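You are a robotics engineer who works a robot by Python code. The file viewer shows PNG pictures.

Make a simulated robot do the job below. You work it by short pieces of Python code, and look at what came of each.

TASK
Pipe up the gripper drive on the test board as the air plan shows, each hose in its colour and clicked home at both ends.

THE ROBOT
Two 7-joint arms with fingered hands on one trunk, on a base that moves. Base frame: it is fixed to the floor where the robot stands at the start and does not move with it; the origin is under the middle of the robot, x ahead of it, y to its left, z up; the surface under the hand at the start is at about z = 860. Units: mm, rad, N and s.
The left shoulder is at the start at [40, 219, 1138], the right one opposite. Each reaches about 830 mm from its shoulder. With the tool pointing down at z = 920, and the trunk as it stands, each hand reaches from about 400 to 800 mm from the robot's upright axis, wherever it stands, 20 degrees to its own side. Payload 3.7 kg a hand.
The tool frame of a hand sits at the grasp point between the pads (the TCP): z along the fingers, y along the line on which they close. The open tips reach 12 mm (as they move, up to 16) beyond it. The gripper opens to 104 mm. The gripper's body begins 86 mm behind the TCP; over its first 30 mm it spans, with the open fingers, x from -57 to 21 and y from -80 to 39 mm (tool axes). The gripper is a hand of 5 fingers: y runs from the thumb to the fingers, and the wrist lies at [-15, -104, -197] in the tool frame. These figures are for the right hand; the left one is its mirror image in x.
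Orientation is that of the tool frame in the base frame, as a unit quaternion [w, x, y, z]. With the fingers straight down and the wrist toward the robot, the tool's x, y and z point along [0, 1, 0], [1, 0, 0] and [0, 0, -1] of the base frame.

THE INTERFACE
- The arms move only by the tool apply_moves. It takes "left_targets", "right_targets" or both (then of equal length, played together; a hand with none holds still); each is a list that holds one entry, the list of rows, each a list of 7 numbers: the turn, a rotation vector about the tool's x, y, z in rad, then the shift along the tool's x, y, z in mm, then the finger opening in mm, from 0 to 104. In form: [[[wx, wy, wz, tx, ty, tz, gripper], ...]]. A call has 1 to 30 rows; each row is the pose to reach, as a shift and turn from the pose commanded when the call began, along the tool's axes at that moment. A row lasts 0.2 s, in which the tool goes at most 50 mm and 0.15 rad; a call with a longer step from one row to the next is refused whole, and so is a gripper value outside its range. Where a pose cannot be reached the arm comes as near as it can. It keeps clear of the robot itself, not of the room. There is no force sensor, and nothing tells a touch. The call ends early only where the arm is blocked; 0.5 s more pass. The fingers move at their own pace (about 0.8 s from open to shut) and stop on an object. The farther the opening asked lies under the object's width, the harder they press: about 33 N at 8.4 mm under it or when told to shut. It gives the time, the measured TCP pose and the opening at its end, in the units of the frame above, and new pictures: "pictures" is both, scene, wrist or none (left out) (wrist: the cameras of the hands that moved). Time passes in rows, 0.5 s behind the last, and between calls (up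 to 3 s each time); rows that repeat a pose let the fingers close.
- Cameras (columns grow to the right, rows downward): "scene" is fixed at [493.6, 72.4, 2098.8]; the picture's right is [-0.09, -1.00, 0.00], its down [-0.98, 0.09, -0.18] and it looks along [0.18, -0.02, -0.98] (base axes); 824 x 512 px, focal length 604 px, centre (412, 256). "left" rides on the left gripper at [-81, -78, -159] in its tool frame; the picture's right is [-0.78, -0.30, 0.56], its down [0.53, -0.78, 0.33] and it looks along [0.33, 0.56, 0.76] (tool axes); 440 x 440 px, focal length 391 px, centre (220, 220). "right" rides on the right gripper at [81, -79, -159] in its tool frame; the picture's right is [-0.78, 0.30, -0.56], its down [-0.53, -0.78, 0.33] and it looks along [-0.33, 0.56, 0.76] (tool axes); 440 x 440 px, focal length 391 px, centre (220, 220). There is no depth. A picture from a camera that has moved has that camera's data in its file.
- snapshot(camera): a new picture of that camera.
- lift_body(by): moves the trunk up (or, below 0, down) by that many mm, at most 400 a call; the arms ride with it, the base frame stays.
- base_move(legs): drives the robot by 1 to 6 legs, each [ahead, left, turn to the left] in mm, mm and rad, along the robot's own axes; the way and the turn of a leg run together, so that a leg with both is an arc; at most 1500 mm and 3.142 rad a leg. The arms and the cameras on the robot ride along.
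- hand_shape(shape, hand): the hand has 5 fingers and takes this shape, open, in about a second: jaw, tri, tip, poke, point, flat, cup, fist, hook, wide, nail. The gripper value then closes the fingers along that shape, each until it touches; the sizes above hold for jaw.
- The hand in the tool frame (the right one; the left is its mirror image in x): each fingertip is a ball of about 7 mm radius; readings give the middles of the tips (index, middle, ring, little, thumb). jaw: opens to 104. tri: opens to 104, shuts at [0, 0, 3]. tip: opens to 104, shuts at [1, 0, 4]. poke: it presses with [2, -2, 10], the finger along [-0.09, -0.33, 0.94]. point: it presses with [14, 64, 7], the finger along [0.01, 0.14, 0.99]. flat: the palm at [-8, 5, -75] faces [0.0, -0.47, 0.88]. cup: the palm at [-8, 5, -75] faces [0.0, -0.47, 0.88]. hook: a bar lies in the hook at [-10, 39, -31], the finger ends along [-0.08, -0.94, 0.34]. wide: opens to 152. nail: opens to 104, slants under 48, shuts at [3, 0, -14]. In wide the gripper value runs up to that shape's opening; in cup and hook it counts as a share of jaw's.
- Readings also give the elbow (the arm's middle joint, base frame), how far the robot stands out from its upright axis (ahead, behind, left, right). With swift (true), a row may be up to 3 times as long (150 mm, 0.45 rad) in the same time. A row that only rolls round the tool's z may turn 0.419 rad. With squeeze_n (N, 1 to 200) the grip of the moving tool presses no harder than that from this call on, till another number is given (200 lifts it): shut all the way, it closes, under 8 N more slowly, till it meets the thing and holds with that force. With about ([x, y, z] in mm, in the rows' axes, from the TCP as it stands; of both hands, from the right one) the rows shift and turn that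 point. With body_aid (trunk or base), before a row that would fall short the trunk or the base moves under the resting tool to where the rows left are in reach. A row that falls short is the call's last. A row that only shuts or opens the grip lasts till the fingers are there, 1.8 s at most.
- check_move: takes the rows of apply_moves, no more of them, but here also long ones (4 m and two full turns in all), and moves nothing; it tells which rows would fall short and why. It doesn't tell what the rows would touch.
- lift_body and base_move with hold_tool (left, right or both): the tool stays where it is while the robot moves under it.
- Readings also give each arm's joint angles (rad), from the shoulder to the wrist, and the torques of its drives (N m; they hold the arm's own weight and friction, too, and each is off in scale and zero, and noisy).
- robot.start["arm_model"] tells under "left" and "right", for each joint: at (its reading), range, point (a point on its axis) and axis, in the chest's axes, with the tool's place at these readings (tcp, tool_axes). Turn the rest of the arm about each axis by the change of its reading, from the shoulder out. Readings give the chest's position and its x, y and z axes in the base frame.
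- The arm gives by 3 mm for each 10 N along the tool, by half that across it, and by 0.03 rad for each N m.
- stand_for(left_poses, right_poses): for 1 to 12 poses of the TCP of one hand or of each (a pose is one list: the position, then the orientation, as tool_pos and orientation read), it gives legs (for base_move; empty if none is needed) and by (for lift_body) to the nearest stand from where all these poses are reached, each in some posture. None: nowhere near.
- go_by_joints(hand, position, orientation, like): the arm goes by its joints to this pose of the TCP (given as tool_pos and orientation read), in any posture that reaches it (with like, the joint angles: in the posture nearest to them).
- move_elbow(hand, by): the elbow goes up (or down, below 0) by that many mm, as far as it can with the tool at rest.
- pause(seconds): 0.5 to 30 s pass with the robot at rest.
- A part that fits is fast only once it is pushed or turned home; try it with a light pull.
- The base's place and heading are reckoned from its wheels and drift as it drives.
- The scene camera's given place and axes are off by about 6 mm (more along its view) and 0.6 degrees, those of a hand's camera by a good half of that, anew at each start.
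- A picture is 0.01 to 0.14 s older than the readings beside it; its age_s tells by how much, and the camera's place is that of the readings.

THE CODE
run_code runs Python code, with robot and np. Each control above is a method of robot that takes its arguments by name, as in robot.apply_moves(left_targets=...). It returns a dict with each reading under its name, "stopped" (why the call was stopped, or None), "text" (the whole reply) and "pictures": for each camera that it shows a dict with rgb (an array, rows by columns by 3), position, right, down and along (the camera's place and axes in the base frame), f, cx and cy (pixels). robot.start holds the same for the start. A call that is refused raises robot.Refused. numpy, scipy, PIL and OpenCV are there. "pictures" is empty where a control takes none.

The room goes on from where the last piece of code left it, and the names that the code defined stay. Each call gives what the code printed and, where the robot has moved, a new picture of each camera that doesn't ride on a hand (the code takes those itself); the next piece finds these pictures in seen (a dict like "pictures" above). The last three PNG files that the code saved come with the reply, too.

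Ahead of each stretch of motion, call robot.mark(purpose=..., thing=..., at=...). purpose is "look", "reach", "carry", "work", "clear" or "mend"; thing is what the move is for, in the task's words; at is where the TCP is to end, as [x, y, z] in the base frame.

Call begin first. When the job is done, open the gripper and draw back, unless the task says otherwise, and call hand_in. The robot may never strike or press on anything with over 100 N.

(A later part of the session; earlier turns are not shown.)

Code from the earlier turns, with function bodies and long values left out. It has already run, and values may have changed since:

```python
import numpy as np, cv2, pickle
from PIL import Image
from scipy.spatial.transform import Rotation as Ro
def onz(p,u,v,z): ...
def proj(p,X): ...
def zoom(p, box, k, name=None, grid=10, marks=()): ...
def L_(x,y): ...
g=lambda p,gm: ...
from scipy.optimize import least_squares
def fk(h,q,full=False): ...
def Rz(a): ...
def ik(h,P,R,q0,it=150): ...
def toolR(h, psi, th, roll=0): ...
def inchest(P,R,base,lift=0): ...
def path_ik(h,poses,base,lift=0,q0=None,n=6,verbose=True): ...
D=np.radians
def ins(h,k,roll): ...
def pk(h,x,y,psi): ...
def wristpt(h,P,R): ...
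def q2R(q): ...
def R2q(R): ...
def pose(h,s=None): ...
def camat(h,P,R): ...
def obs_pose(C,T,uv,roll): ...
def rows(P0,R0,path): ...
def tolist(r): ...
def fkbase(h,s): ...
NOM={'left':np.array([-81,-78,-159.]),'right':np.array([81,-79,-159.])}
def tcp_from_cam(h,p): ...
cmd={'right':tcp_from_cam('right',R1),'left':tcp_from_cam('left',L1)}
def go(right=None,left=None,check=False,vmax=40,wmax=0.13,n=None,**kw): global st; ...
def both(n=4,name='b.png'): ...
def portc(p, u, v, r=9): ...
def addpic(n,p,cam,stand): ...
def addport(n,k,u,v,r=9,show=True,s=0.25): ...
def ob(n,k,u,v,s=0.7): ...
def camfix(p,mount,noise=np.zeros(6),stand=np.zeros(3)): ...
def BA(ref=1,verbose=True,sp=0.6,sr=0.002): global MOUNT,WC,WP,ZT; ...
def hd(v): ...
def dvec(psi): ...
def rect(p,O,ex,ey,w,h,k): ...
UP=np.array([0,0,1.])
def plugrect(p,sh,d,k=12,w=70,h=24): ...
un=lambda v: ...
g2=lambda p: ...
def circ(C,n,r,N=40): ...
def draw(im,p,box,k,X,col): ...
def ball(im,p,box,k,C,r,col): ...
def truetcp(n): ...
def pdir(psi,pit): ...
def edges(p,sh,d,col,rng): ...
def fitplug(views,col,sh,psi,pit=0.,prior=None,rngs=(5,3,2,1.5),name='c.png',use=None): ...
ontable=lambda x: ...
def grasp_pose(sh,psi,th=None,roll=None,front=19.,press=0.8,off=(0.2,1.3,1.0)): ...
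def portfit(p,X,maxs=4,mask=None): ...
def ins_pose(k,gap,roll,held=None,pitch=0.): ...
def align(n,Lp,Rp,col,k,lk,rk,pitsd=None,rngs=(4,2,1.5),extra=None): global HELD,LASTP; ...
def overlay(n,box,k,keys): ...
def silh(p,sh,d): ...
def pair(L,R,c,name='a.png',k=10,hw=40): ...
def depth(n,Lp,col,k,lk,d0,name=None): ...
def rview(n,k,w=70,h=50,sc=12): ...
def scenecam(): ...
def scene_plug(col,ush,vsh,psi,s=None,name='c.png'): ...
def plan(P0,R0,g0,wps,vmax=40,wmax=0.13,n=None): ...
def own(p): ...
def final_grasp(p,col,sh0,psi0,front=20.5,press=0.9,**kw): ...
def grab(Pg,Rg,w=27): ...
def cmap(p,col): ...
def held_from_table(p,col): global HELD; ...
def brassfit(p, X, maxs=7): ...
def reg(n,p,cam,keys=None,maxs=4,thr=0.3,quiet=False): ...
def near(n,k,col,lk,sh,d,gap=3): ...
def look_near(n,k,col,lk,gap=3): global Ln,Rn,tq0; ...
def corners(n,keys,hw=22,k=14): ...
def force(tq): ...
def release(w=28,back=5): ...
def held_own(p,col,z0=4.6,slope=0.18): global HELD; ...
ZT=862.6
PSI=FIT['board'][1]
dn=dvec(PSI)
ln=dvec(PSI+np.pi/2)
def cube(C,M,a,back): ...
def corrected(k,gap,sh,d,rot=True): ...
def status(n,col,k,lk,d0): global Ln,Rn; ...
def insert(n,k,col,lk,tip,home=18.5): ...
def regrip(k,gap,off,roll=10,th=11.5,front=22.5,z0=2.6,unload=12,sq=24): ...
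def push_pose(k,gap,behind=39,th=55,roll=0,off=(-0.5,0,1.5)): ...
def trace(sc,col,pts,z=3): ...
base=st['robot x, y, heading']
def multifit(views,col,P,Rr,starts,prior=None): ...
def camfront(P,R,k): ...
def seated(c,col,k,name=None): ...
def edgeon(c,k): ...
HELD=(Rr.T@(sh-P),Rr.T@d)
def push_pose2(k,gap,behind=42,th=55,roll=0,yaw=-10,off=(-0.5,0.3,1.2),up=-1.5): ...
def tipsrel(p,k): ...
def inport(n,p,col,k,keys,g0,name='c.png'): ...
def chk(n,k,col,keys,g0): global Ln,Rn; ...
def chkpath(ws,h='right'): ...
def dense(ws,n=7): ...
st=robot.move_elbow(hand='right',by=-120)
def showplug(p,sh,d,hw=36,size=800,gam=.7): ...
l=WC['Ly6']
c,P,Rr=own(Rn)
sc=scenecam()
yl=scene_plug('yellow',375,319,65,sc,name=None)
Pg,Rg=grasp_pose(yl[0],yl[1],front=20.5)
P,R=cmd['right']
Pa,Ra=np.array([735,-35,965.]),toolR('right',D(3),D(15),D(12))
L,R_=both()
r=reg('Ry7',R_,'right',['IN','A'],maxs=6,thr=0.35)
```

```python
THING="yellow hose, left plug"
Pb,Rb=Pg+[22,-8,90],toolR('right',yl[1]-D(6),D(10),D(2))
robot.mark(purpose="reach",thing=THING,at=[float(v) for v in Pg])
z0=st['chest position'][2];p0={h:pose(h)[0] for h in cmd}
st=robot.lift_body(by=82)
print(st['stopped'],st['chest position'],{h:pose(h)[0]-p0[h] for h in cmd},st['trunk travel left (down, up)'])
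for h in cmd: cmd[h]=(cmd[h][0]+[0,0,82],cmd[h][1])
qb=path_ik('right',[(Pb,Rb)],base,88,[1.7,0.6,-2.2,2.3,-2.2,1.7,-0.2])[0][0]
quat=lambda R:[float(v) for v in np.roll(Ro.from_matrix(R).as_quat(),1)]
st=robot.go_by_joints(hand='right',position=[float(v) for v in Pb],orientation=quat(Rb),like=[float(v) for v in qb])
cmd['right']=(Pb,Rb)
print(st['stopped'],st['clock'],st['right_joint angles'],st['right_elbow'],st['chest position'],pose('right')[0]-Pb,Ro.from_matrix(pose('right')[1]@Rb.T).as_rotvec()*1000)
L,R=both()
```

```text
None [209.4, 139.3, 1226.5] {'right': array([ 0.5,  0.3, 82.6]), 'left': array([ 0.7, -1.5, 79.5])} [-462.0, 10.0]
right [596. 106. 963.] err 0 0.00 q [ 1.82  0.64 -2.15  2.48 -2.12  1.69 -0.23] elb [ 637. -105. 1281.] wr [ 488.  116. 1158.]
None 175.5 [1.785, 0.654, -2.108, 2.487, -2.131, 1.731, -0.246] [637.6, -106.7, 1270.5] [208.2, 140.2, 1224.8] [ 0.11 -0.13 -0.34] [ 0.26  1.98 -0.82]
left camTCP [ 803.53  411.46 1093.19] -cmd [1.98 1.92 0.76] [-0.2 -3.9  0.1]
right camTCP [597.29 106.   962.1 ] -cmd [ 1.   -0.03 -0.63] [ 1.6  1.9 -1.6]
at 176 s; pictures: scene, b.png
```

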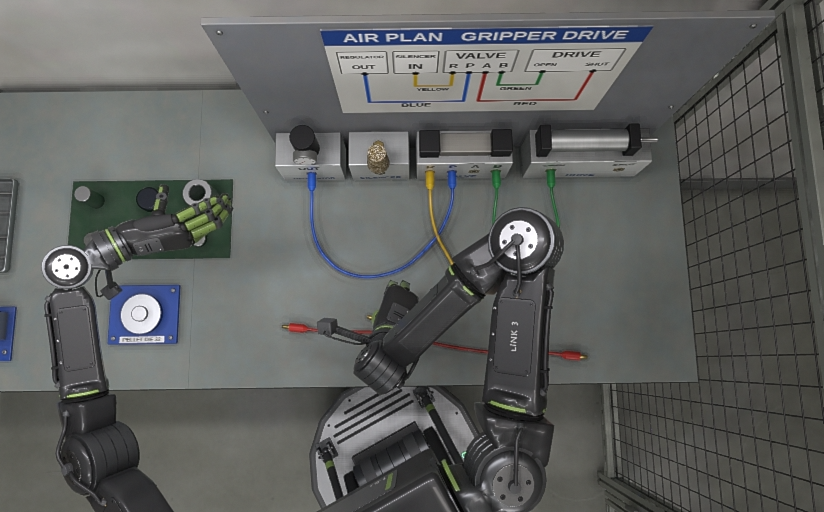

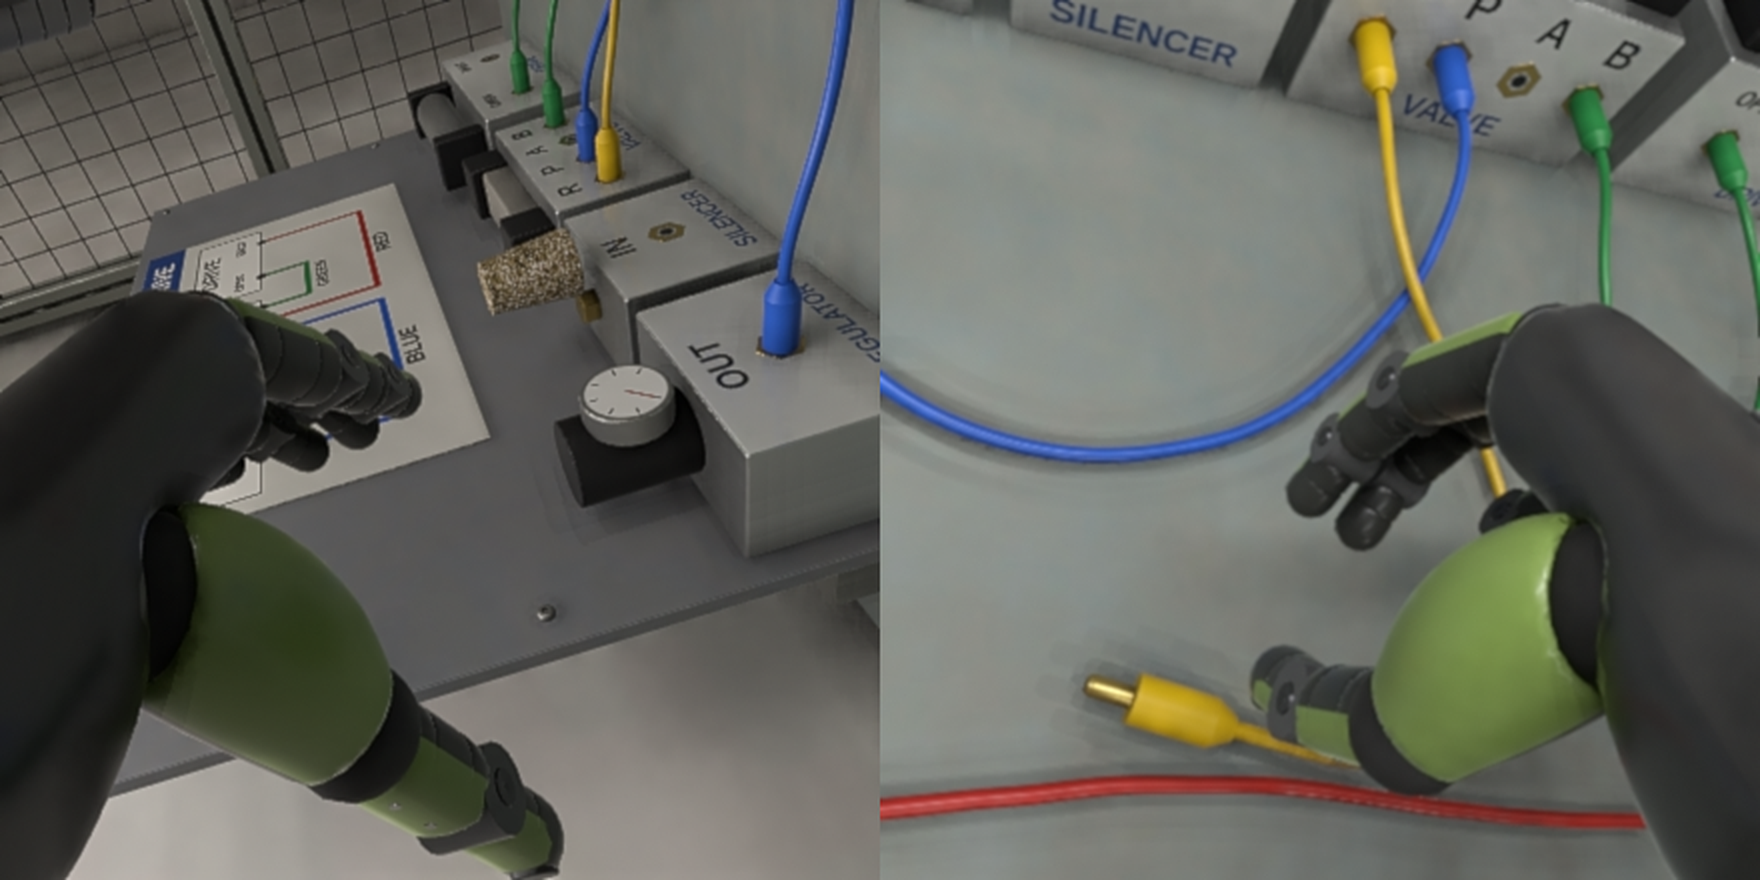

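```python
c,P,Rr=own(R)
sh,psi,_=fitplug([c],'yellow',yl[0],yl[1],prior=ontable,rngs=(8,4,2,1.5))
d=dvec(psi);l_=dvec(psi+np.pi/2)
Rd=np.array([onz(c,u,v,ZT+3) for u,v in [(100,395),(130,392.3),(160,392.3),(200,394),(240,398.5)]])
print(np.c_[(Rd-sh)@d,(Rd-sh)@l_].round(1).tolist())
Pg2,Rg2=grasp_pose(sh,psi,front=20.5,off=(0.3,0,0.8))
go(right=[(Pg2+[0,0,22]-2*l_,Rg2,26),(Pg2,Rg2,24)],check=True)
```

```text
plug sh [583.46 134.07 870.6 ] tip [590.43 148.47 870.6 ] psi 64.2 pitch -0.0 sd [0.08 0.12 0.05] [0.18 0.11] n [63] bias [-0.01 -0.33]
[[6.2, 29.6], [-11.4, 23.6], [-30.7, 18.8], [-58.5, 12.9], [-88.9, 8.3]]
4 every row is in reach
right fingertips at the last pose, as now bent (base frame): [[600.0, 114.0, 872.0], [592.0, 98.0, 869.0], [550.0, 89.0, 923.0], [542.0, 80.0, 927.0], [553.0, 127.0, 868.0]]
at 176 s; pictures: scene, c.png
```

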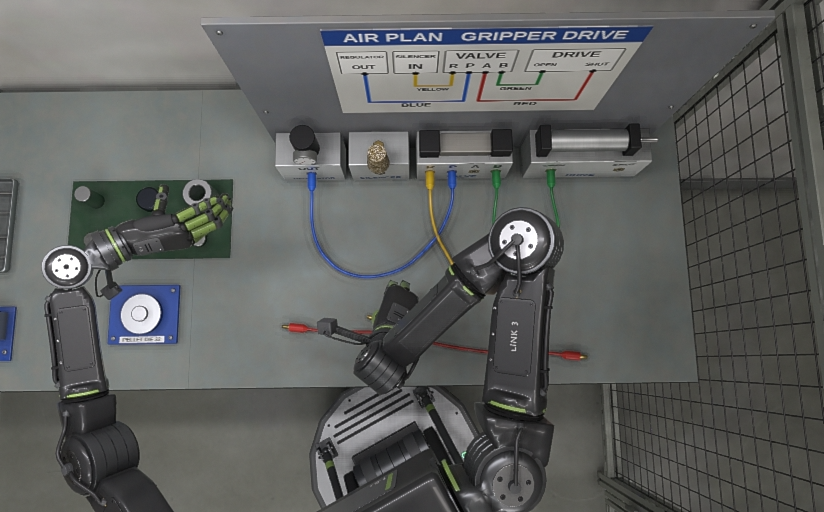

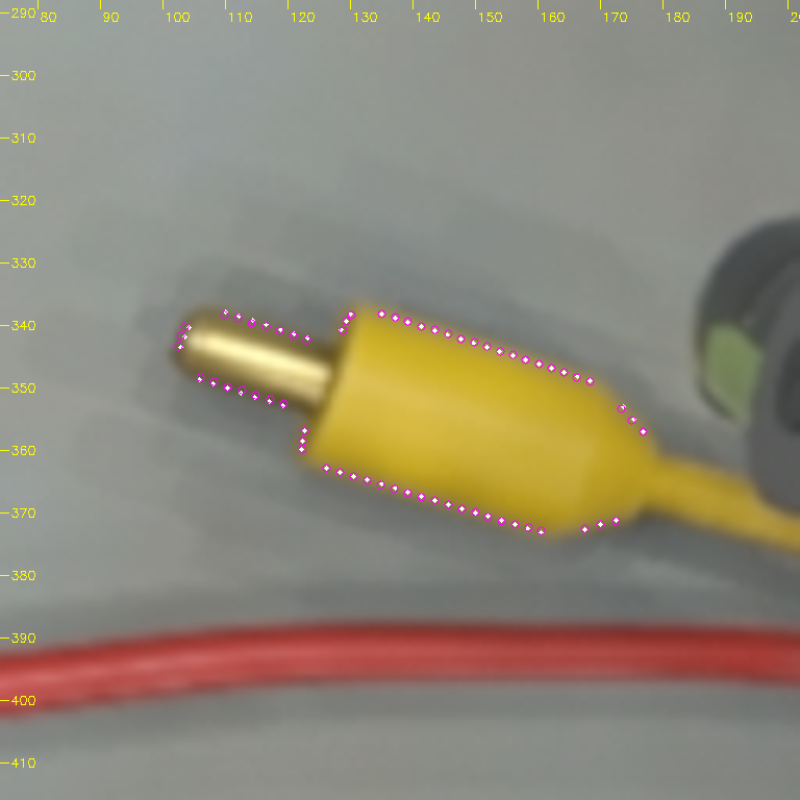

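```python
go(right=[(Pg2+[0,0,40]-4*l_,Rg2,24,25),(Pg2+[0,0,19]-4*l_,Rg2,24,10,2)],squeeze_n=10)
L,R=both();print(st['right_fingertips'])
c,P,Rr=own(R)
sh,psi,_=fitplug([c],'yellow',sh,psi,prior=ontable,rngs=(5,3,2,1.5))
d=dvec(psi);l_=dvec(psi+np.pi/2)
T=np.array(st['right_fingertips'])[[0,1,4]]@Rr.T+P;print('tips',np.c_[(T-sh)@d,(T-sh)@l_,T[:,2]-ZT].round(1).tolist(),proj(c,T))
Pg3,Rg3=final_grasp(R,'yellow',sh,psi)
```

```text
right N 6 at [577.3 114.9 891.3] off [-0.32  0.92 -0.64] rot [-0.  1.  1.] w 23.7 q [1.578, 0.45, -2.293, 2.419, -2.416, 1.805, -0.096] elb [645.2, -47.0, 1215.7]
stopped: None t 177.0 chest [208.2, 140.5, 1225.1]
left camTCP [ 803.51  411.65 1093.44] -cmd [1.96 2.11 1.01] [-0.4 -4.1  0. ]
right camTCP [578.73 114.02 892.37] -cmd [1.11 0.04 0.43] [ 2.8 -2.3  0.2]
[[9.4, 18.2, 3.9], [-9.4, 19.4, 3.6], [-25.3, -7.0, -54.0], [-36.0, -9.4, -62.0], [-0.4, -20.7, 2.3]]
plug sh [582.83 134.32 870.6 ] tip [589.74 148.76 870.6 ] psi 64.4 pitch -0.0 sd [0.08 0.14 0.05] [0.21 0.11] n [54] bias [ 0.09 -0.07]
tips [[-10.1, -22.6, 28.3], [-28.7, -23.9, 25.4], [-19.9, 16.3, 25.5]] [[210.57 254.07]
 [238.39 269.49]
 [203.42 330.54]]
plug sh [582.83 134.33 870.6 ] tip [589.74 148.76 870.6 ] psi 64.4 pitch -0.0 sd [0.08 0.13 0.05] [0.21 0.11] n [54] bias [ 0.09 -0.07]
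off [0.4  0.48 0.55] move [ -4.25   1.48 -18.85]
at 177 s; pictures: scene, b.png, c.png
```

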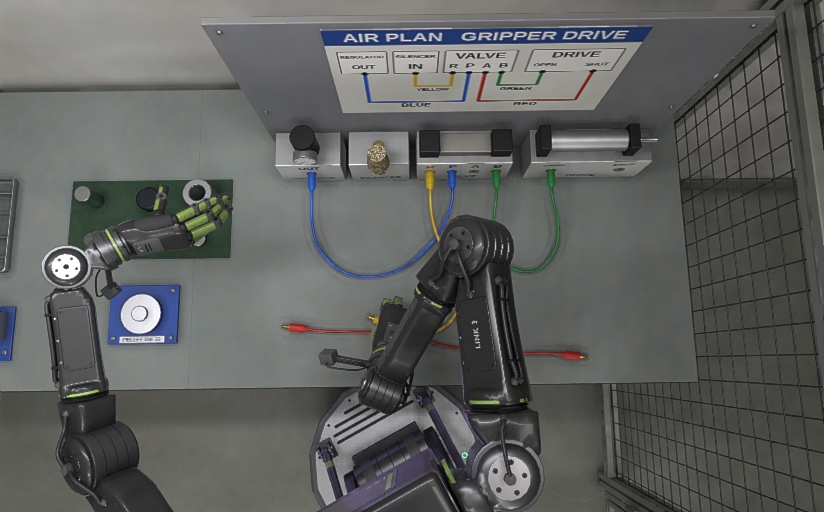

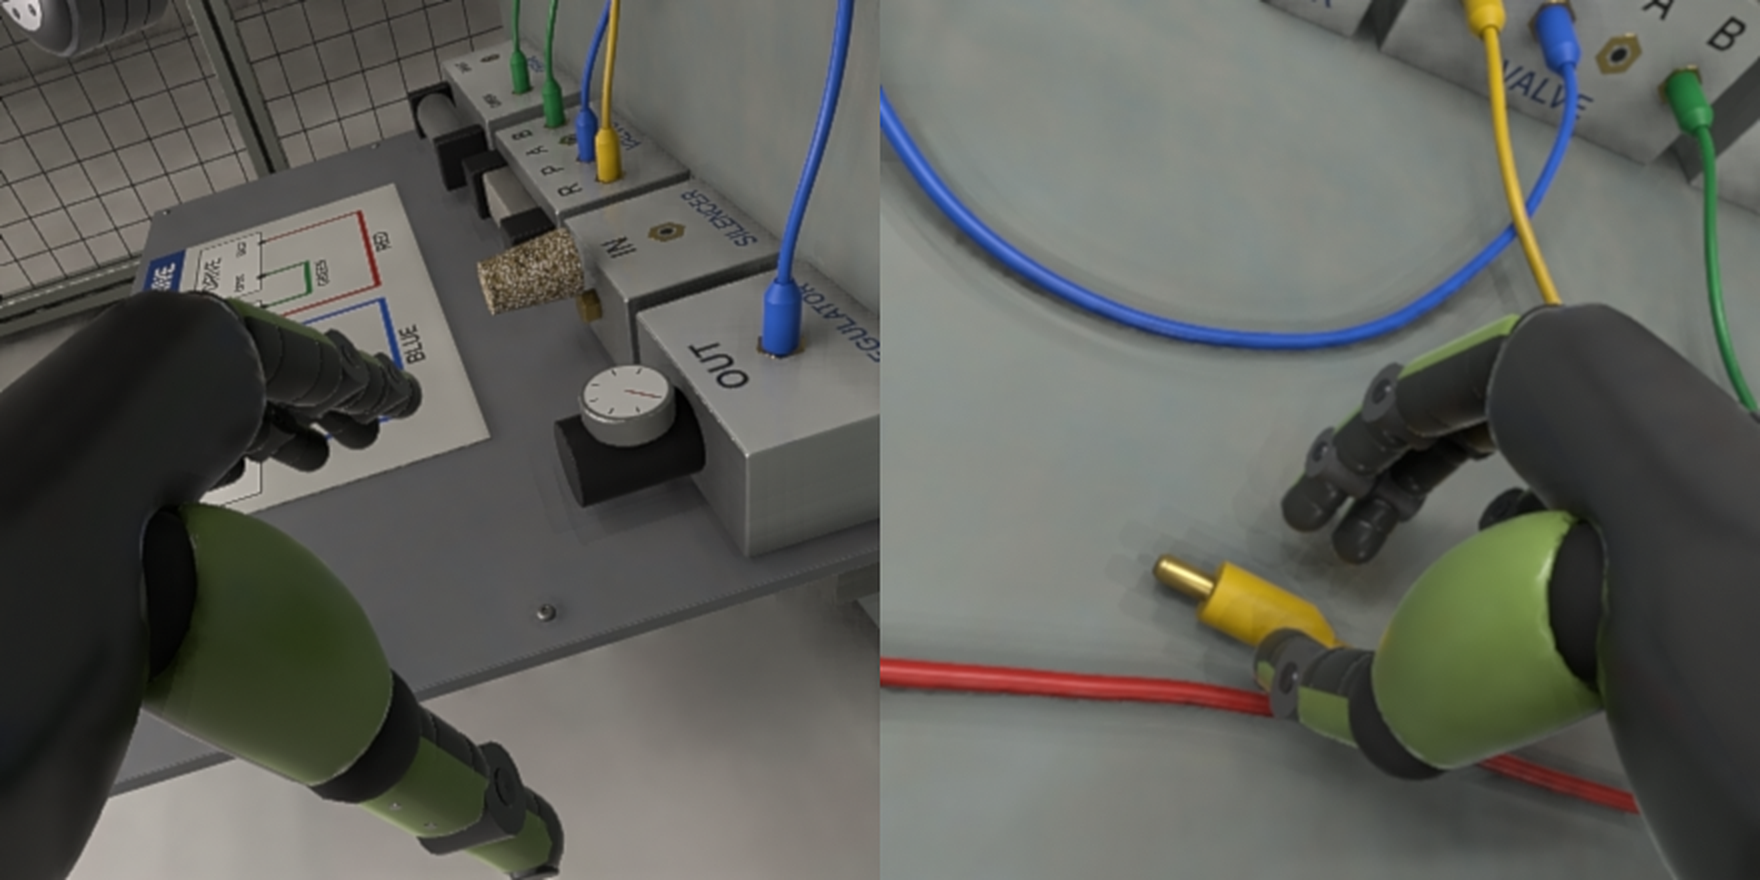

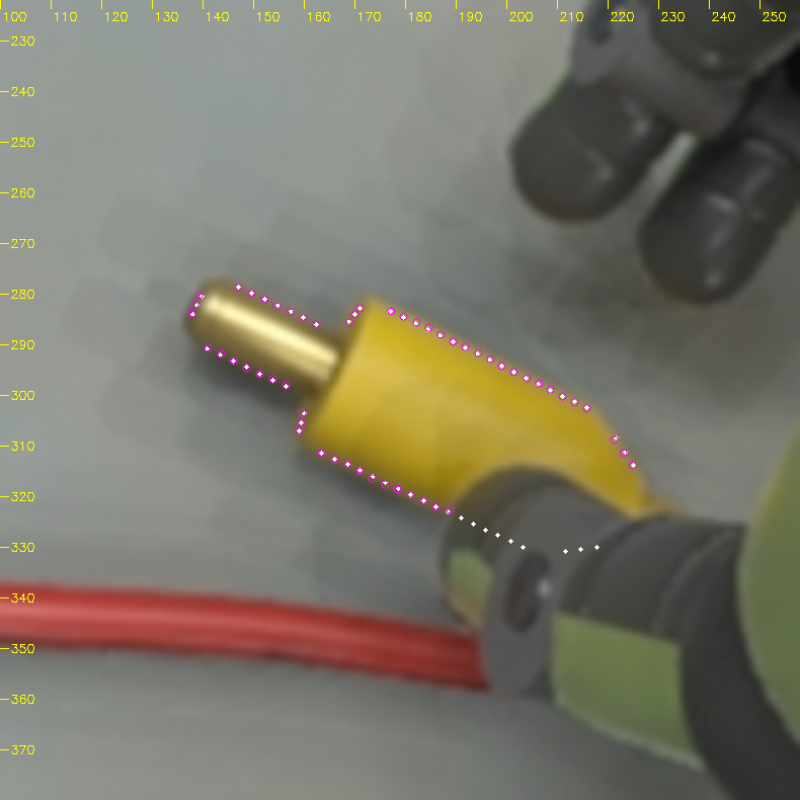

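```python
Pf=Pg3-6.3*l_-0.5*d
go(right=[(Pf+[0,0,7],Rg3,24,8),(Pf,Rg3,24,3.5)]);print(st['right_fingertips'])
go(right=[(Pf,Rg3,0)],n=2,squeeze_n=10);print(st['right_fingertips'])
L,R=both();held_from_table(R,'yellow')
c,P,Rr=own(R);Image.fromarray(showplug(c,P+Rr@HELD[0],Rr@HELD[1],hw=40)).save('a.png')
```

```text
right N 6 at [577.7 112.2 874.7] off [-1.14 -0.09  1.61] rot [ 3.  1. -3.] w 23.1 q [1.543, 0.447, -2.323, 2.386, -2.461, 1.784, -0.089] elb [641.1, -43.4, 1204.9]
stopped: None t 178.4 chest [206.9, 140.6, 1226.1]
[[9.4, 18.2, 3.9], [-9.4, 19.4, 3.6], [-25.3, -7.0, -54.0], [-36.0, -9.4, -62.0], [-0.4, -20.7, 2.3]]
right N 2 at [578.2 111.9 874. ] off [-0.64 -0.39  0.91] rot [ 1. -3. -5.] w 14.4 q [1.539, 0.443, -2.325, 2.382, -2.464, 1.785, -0.087] elb [643.6, -42.7, 1202.7]
stopped: None t 179.5 chest [208.2, 140.5, 1226.9]
[[7.6, 12.8, 2.3], [-8.1, 14.0, 3.1], [-25.1, -7.5, -59.7], [-36.5, -7.5, -66.0], [1.5, -12.0, 2.3]]
left camTCP [ 803.49  411.52 1093.54] -cmd [1.93 1.98 1.11] [-0.3 -4.2 -0.2]
right camTCP [578.78 114.26 875.37] -cmd [-0.06  1.97  2.28] [ 4.2  0.3 -1.2]
plug sh [587.13 133.57 870.6 ] tip [592.88 148.51 870.6 ] psi 69.0 pitch -0.0 sd [0.07 0.12 0.05] [0.21 0.12] n [55] bias [ 0.44 -0.02]
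held [21.17 -1.41  7.82] [ 0.98 -0.08  0.17]
at 180 s; pictures: scene, b.png, a.png
```

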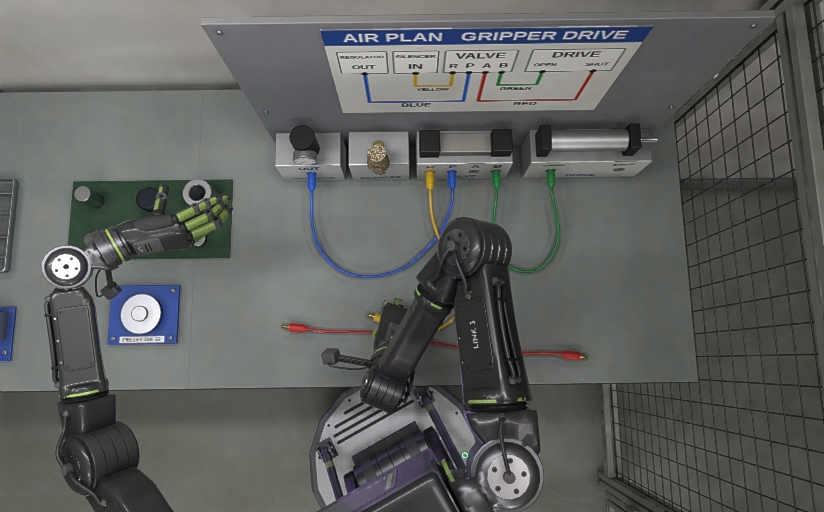

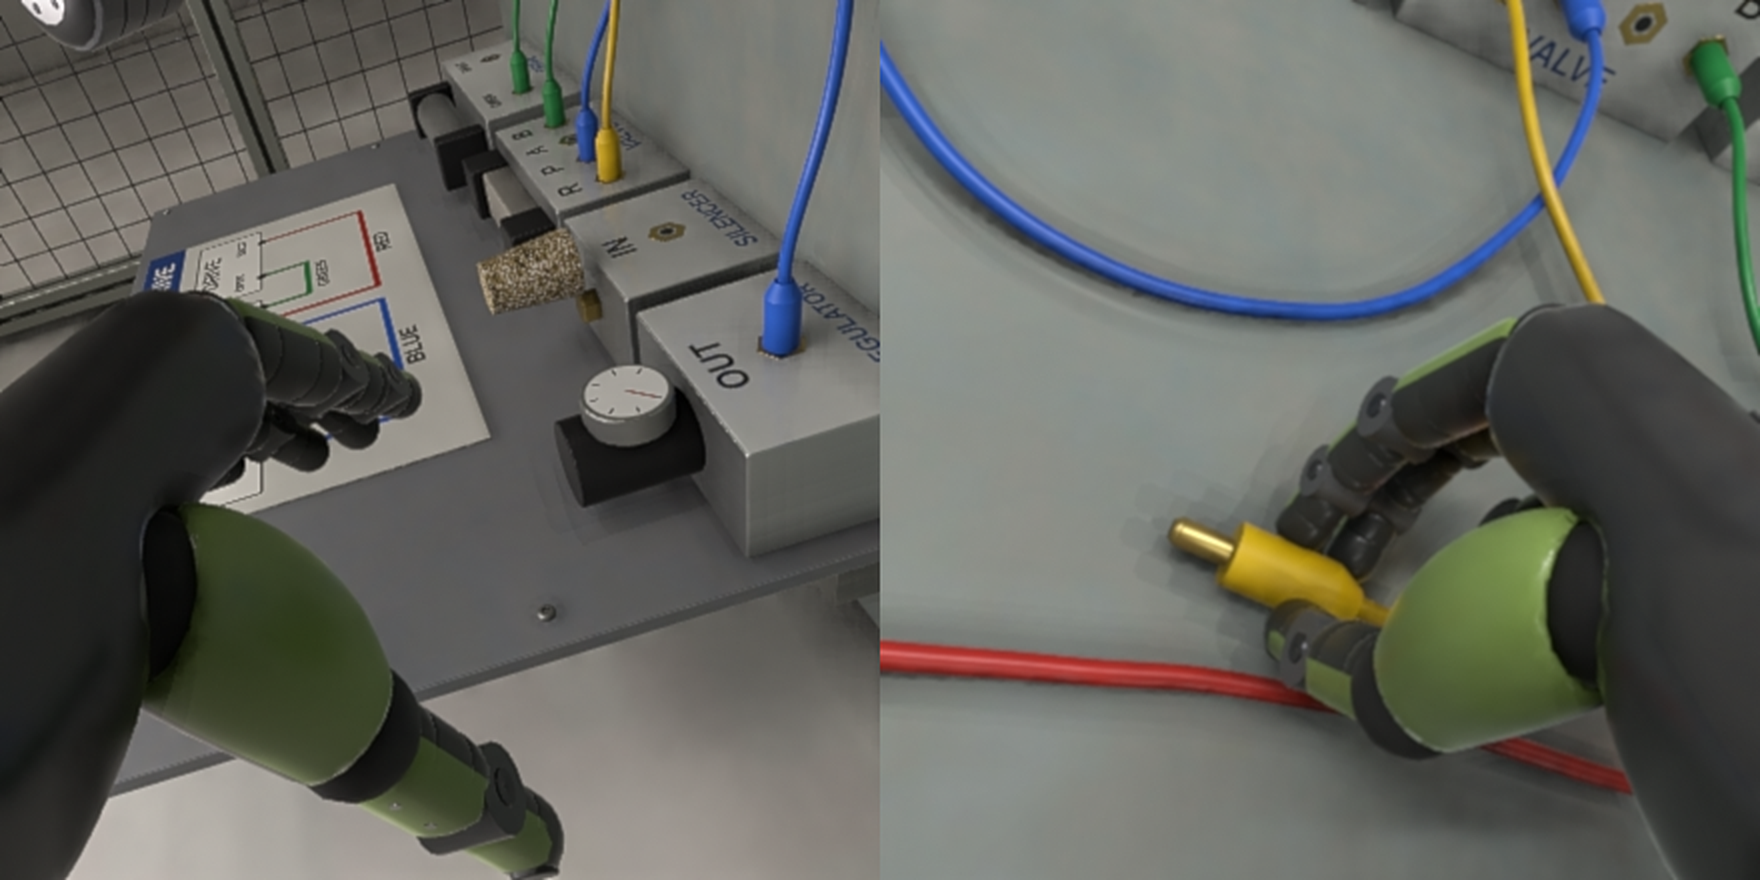

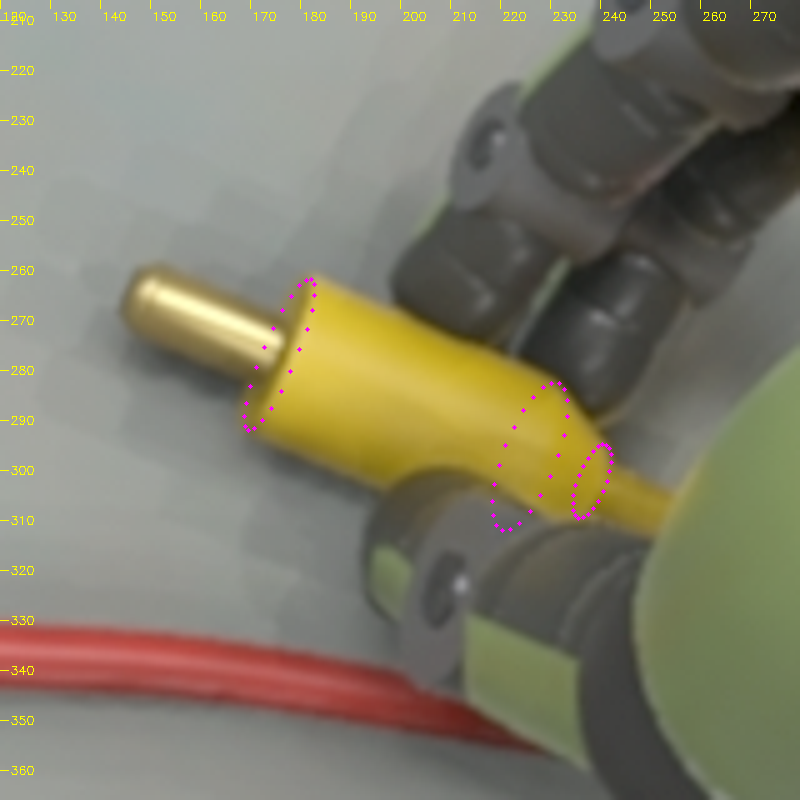

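```python
Ps,Rs=ins_pose('IN',40,12,pitch=D(2));P,Rc=cmd['right']
print(camfront(Ps+50*dn,Rs,'IN'))
robot.mark(purpose="carry",thing=THING+" to IN",at=[float(v) for v in Ps])
wps=[(P+[0,0,8],Rc,0,4),(P+[14,2,36],Rc,0,14),(np.array([690,115,945.]),toolR('right',D(28),D(10),D(6)),0),(Ps-18*dn+[0,0,12],Rs,0),(Ps,Rs,0,10)]
go(right=wps,check=True,vmax=32)
```

```text
43.84688997375376
19 every row is in reach
right fingertips at the last pose, as now bent (base frame): [[805.0, 88.0, 911.0], [790.0, 90.0, 908.0], [763.0, 102.0, 970.0], [751.0, 103.0, 973.0], [802.0, 113.0, 916.0]]
at 180 s; pictures: scene
```

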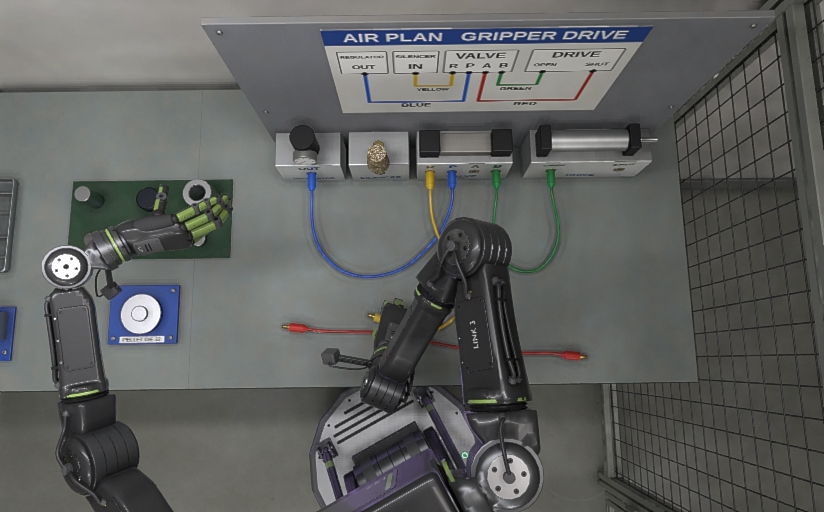

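```python
go(right=wps,vmax=32)
L,R=both(5);print(st['right_fingertips'])
sh,d=align('y8',L,R,'yellow','IN',['IN'],['IN'])
l=WC['Ly8'];r=WC['Ry8']
for k,col in (('R','yellow'),('P','blue')):
    try: seated(r,col,k)
    except Exception as e: print(k,e)
```

```text
right N 19 at [800.7 102.8 914.1] off [ 1.83  1.46 -1.03] rot [-0. -1. -1.] w 14.6 q [1.607, 0.579, -1.953, 1.428, -1.714, 1.623, -0.066] elb [642.3, -85.9, 1222.7]
stopped: None t 183.7 chest [208.4, 140.4, 1221.1]
left camTCP [ 803.68  411.12 1093.58] -cmd [2.13 1.58 1.16] [ 0.  -4.1 -0.2]
right camTCP [800.31 100.99 913.82] -cmd [ 1.45 -0.35 -1.31] [ 1.  -3.4  1.2]
[[7.6, 12.8, 2.3], [-9.4, 13.0, 3.0], [-23.4, -4.8, -65.4], [-37.8, -6.0, -70.1], [-0.3, -12.3, 2.7]]
  Ly8 IN [333.29 115.91] q 0.09 shift [-1.32  0.37] 
Ly8 ports ['IN'] corr [-0.07  0.2  -0.62  1.56  0.71  0.04] cost 0.7
  Ry8 IN [ 75.49 226.19] q 0.65 shift [ 6.51 -7.68] flat
Ry8 ports [] corr [0. 0. 0. 0. 0. 0.] cost 0.0
plug sh [821.1  100.52 910.86] tip [837.05  99.29 911.1 ] psi -4.4 pitch 0.9 sd [0.17 0.06 0.12] [0.26 0.48] n [52, 48] bias [ 0.12 -0.57  0.27 -0.07]
held [19.58 -2.07  7.34] [ 0.98 -0.08  0.19] | tip gap 40.1 left 0.59 up -0.70 | yaw 0.2 pitch 0.9
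tcp est [800.31 100.99 913.82] -cmd [ 1.45 -0.35 -1.31] read-cmd [ 1.83  1.46 -1.03]
plug sh [869.42  -5.99 911.9 ] tip [885.35  -7.4  912.36] psi -5.1 pitch 1.7 sd [0.14 0.13 0.1 ] [0.91 1.15] n [46] bias [0.07 0.  ]
R seated seen at fwd 0.60 left 0.32
plug sh [865.46 -50.67 911.9 ] tip [881.41 -51.79 912.45] psi -4.0 pitch 2.0 sd [0.16 0.16 0.1 ] [1.06 1.02] n [44] bias [0.13 0.  ]
P seated seen at fwd 0.24 left 0.44
at 184 s; pictures: scene, b.png, c.png
```

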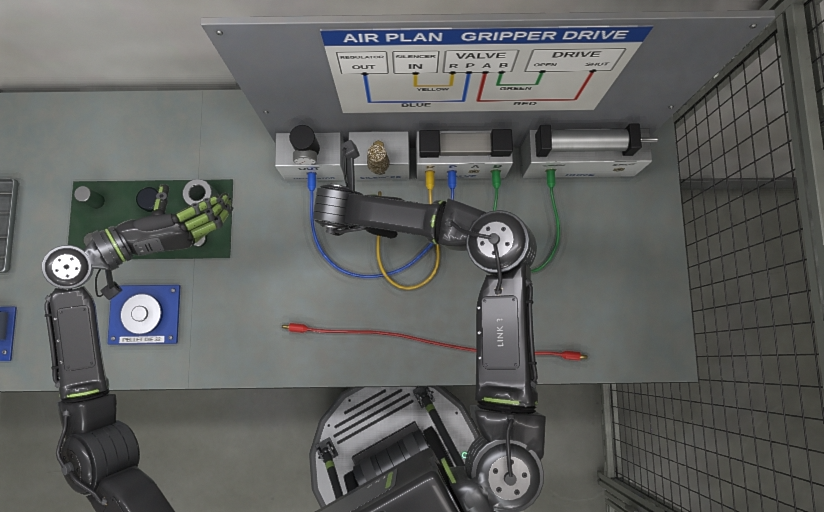

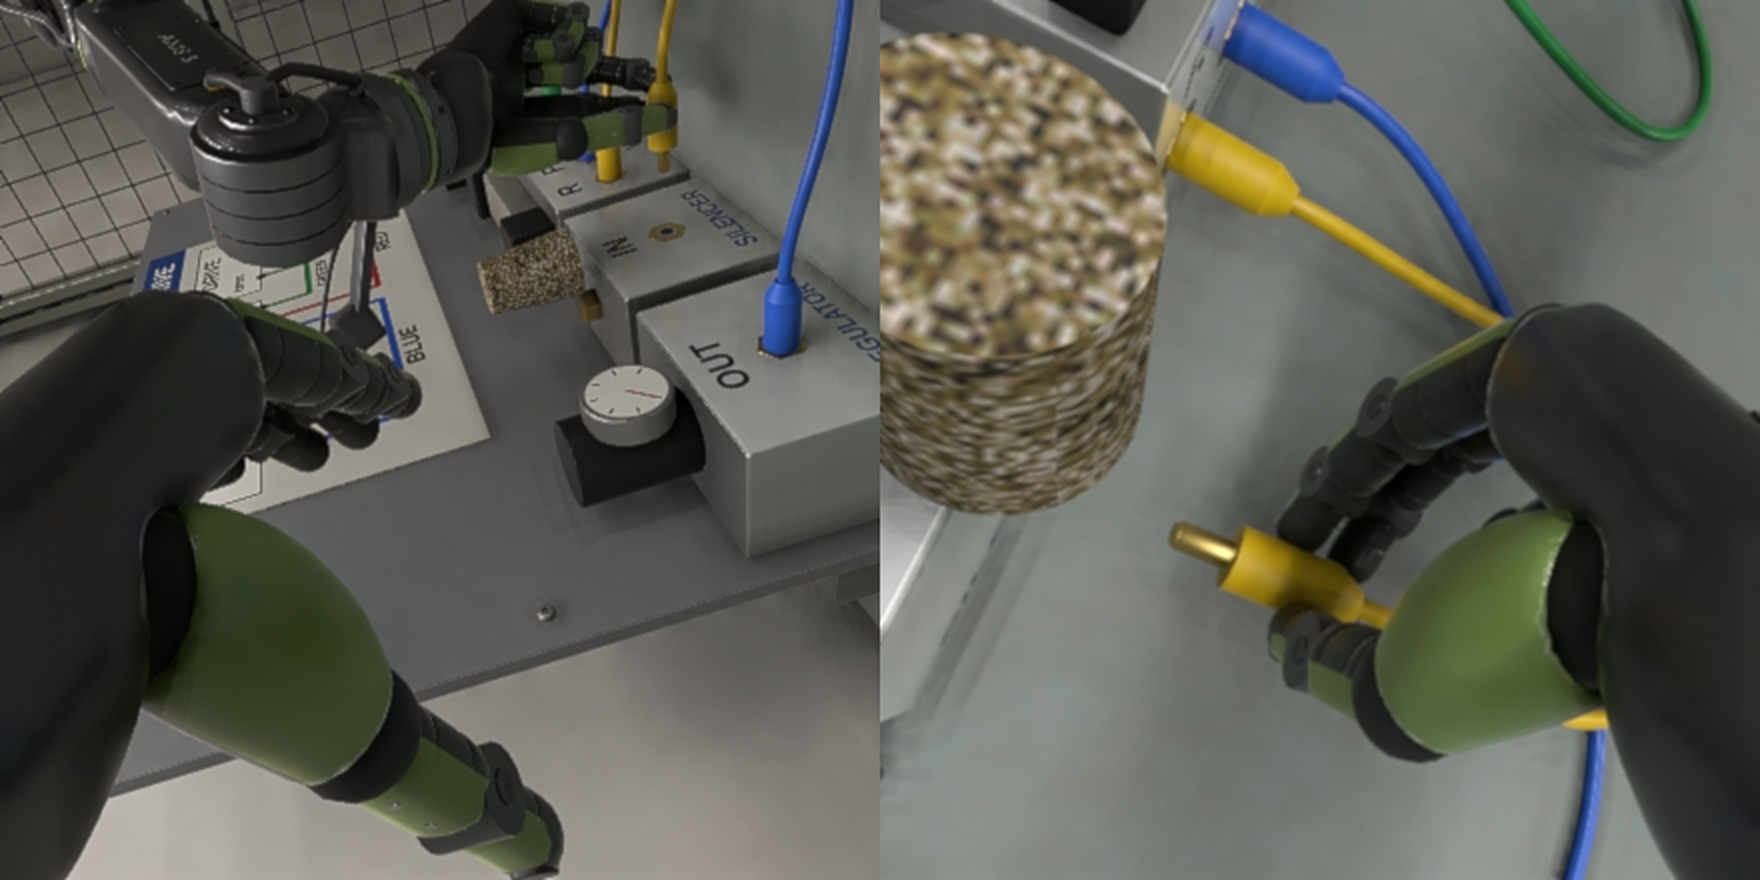

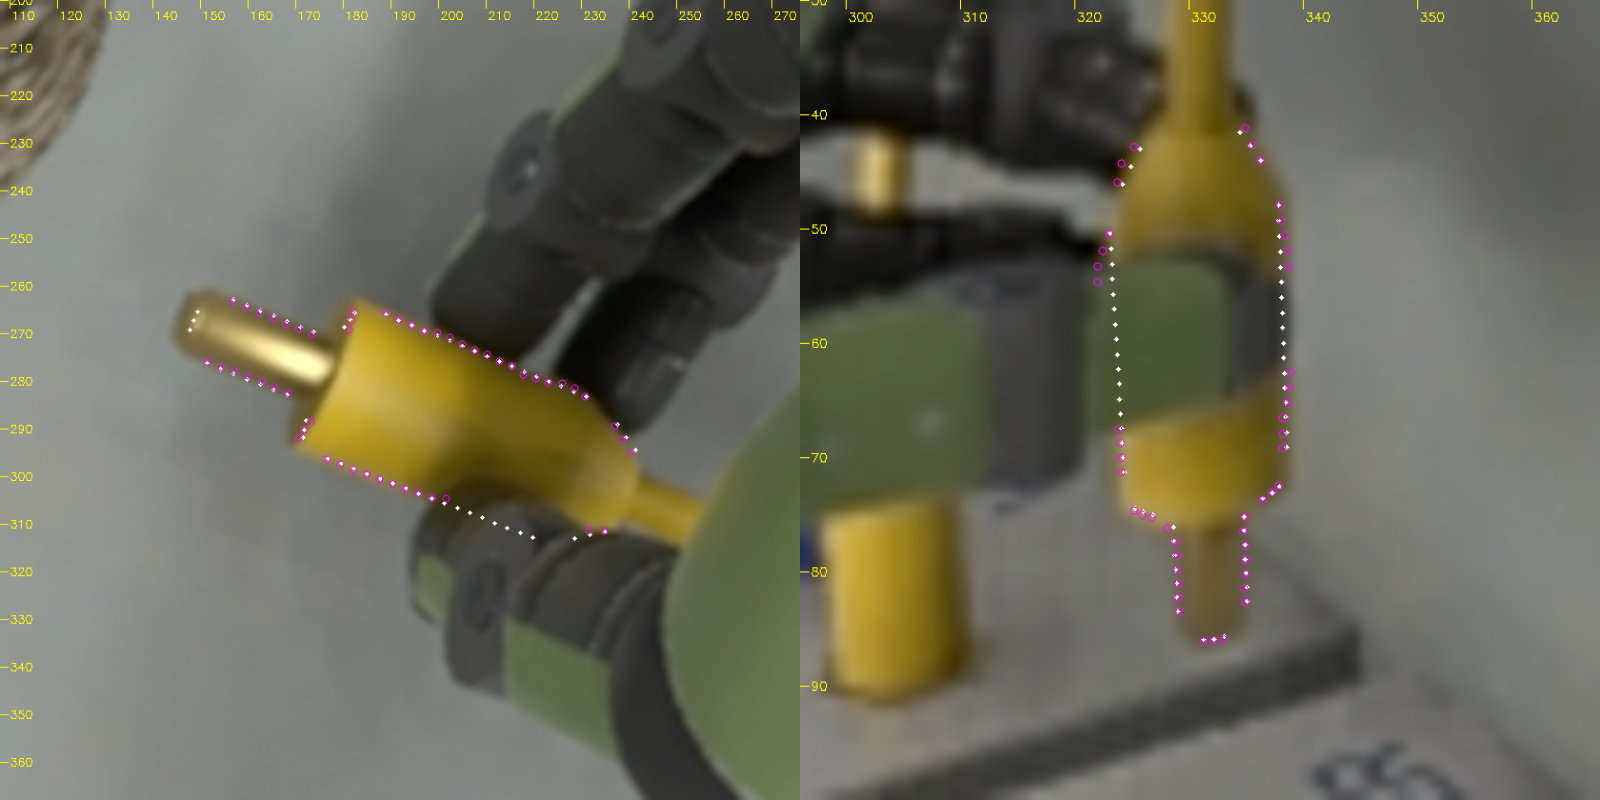

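```python
top=[(42,16),(90,27),(125,55),(143,100),(135,140),(110,167),(60,178),(10,165)];bot=[(130,210),(110,239),(65,257),(25,250),(2,234)]
tt=np.linspace(0,2*np.pi,360)
def ring(x,z): return WP['IN']+x[0]*dn+x[1]*ln+z*UP+x[2]*(np.outer(np.cos(tt),dn)+np.outer(np.sin(tt),ln))
def res(x):
    o=[]
    for p,pts,z in ((r,top,x[3]),(r,bot,x[4])):
        uv=proj(p,ring(x,z));o+=[np.linalg.norm(uv-q,axis=1).min()/2 for q in pts]
    for z,(a,b) in ((x[3],((238.5,131),(247,157))),(x[4],((283.5,114),(292.5,146)))):
        uv=proj(l,ring(x,z));o+=[np.linalg.norm(uv-q,axis=1).min() for q in (a,b)]
    return o
s_=least_squares(res,[-3,0,17,120,63],diff_step=1e-2);print(s_.x,np.round(s_.fun,1));SIL=s_.x
im=zoom(g(l,.7),[200,20,360,180],5);draw(im,l,np.array([200,20,360,180]),5,ring(SIL,SIL[3]),(255,0,0));draw(im,l,np.array([200,20,360,180]),5,ring(SIL,SIL[4]),(255,0,0))
Pt,Rt=truetcp('Ry8');print((WP['IN']-Pt)@dn)
for adv in (50,):
    draw(im,l,np.array([200,20,360,180]),5,ring(SIL,SIL[3])-adv*dn,(0,255,255));draw(im,l,np.array([200,20,360,180]),5,ring(SIL,SIL[4])-adv*dn,(0,255,255));draw(im,l,np.array([200,20,360,180]),5,ring(SIL,90)-adv*dn,(0,255,255))
im2=zoom(g(r,.7),[0,0,440,440],2)
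for z in (SIL[3],105,90,75,SIL[4]): draw(im2,r,np.array([0,0,440,440]),2,ring(SIL,z)-50*dn,(0,255,255))
Image.fromarray(np.hstack([im,cv2.resize(im2,(800,800))])).save('a.png')
```

```text
[  0.48   1.52  17.33 121.6   58.02] [2.1 0.7 0.8 1.7 1.5 1.  3.2 5.9 7.  4.4 3.1 4.1 5.9 1.6 1.4 4.  2.1]
76.89224049101928
at 184 s; pictures: a.png
```

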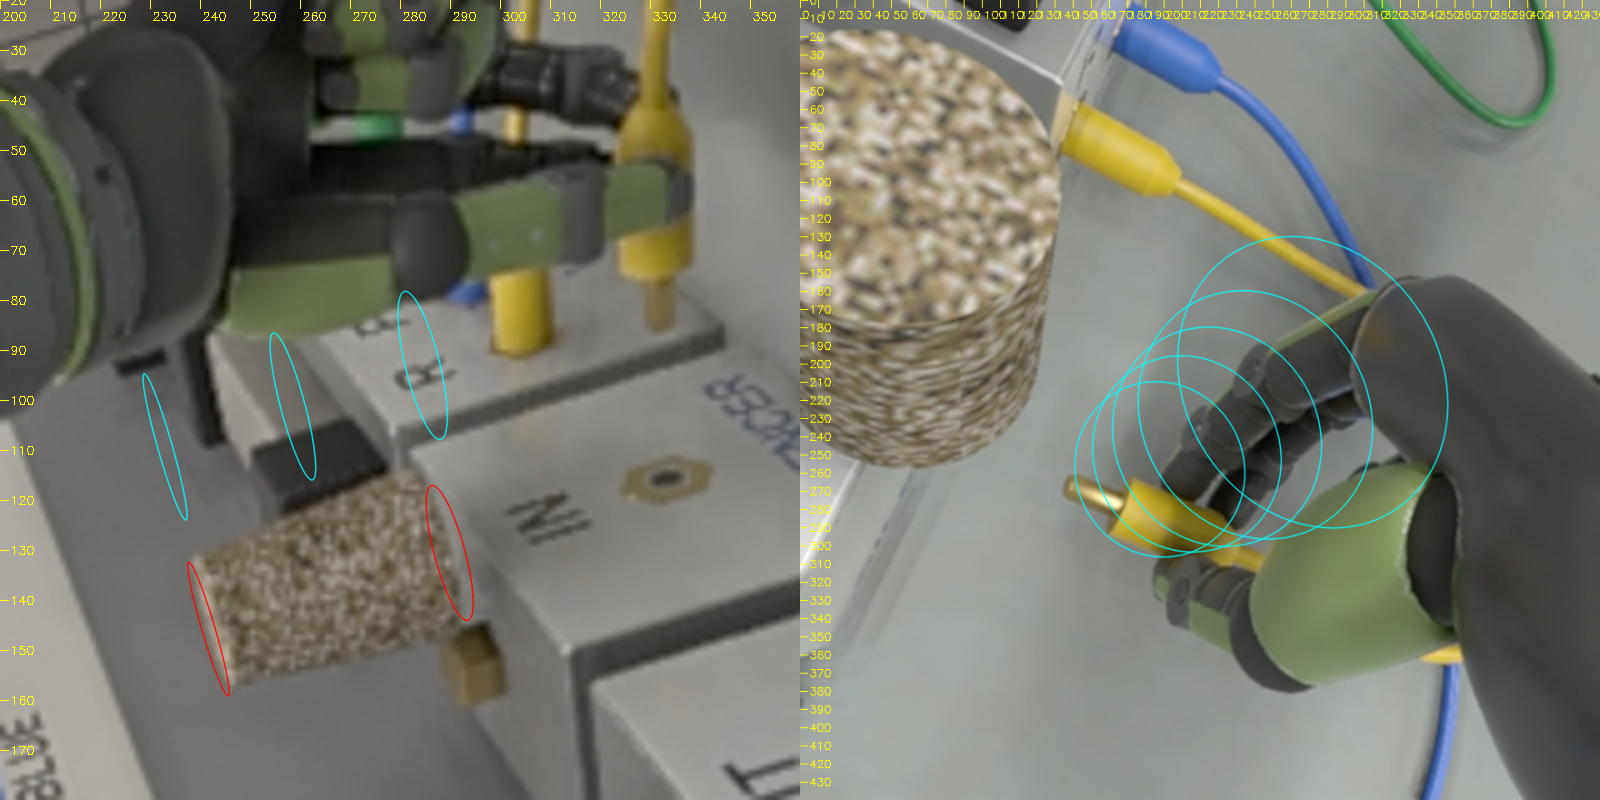

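```python
THING="yellow hose plug"
AIM=pdir(PSI+D(0.5),D(2.8))
tip=near('y9','IN','yellow',['IN'],sh-0.4*ln,d)
c,P,Rr=own(Rn)
for k,col in (('R','yellow'),('P','blue')):
    try: seated(c,col,k)
    except Exception as e: print(k,e)
```

```text
right N 6 at [836.1  97.8 913.6] off [ 0.37 -0.18 -0.93] rot [ 2.  2. -5.] w 14.5 q [1.595, 0.545, -1.955, 1.279, -1.738, 1.593, -0.164] elb [643.5, -72.7, 1222.4]
stopped: None t 185.2 chest [208.6, 140.5, 1221.1]
left camTCP [ 803.78  411.22 1093.59] -cmd [2.23 1.67 1.16] [-0.1 -4.1 -0.2]
right camTCP [836.86  97.27 914.85] -cmd [ 1.13 -0.71  0.33] [-0.5  1.7 -3. ]
Ly9 ports [] corr [0. 0. 0. 0. 0. 0.] cost 0.0
plug sh [857.1   98.22 913.59] tip [873.07  97.71 914.54] psi -1.8 pitch 3.4 sd [0.27 0.24 0.2 ] [0.78 0.6 ] n [20, 49] bias [-0.62  0.39  0.19 -0.23]
held [19.49 -3.52  5.83] | tip gap 4.1 left 1.90 up 2.74 | yaw 2.8 pitch 3.4 tcp-cmd [ 0.75 -0.45 -0.3 ]
plug sh [868.2   -5.95 911.89] tip [884.14  -7.32 912.45] psi -4.9 pitch 2.0 sd [0.32 0.32 0.1 ] [1.05 1.14] n [21] bias [-0.08  0.  ]
R seated seen at fwd -0.62 left 0.26
plug sh [865.23 -50.58 911.9 ] tip [881.18 -51.67 912.45] psi -3.9 pitch 2.0 sd [0.53 0.16 0.1 ] [1.15 1.13] n [39] bias [0.2 0. ]
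P seated seen at fwd 0.01 left 0.51
at 185 s; pictures: scene, b.png, c.png, a.png
```

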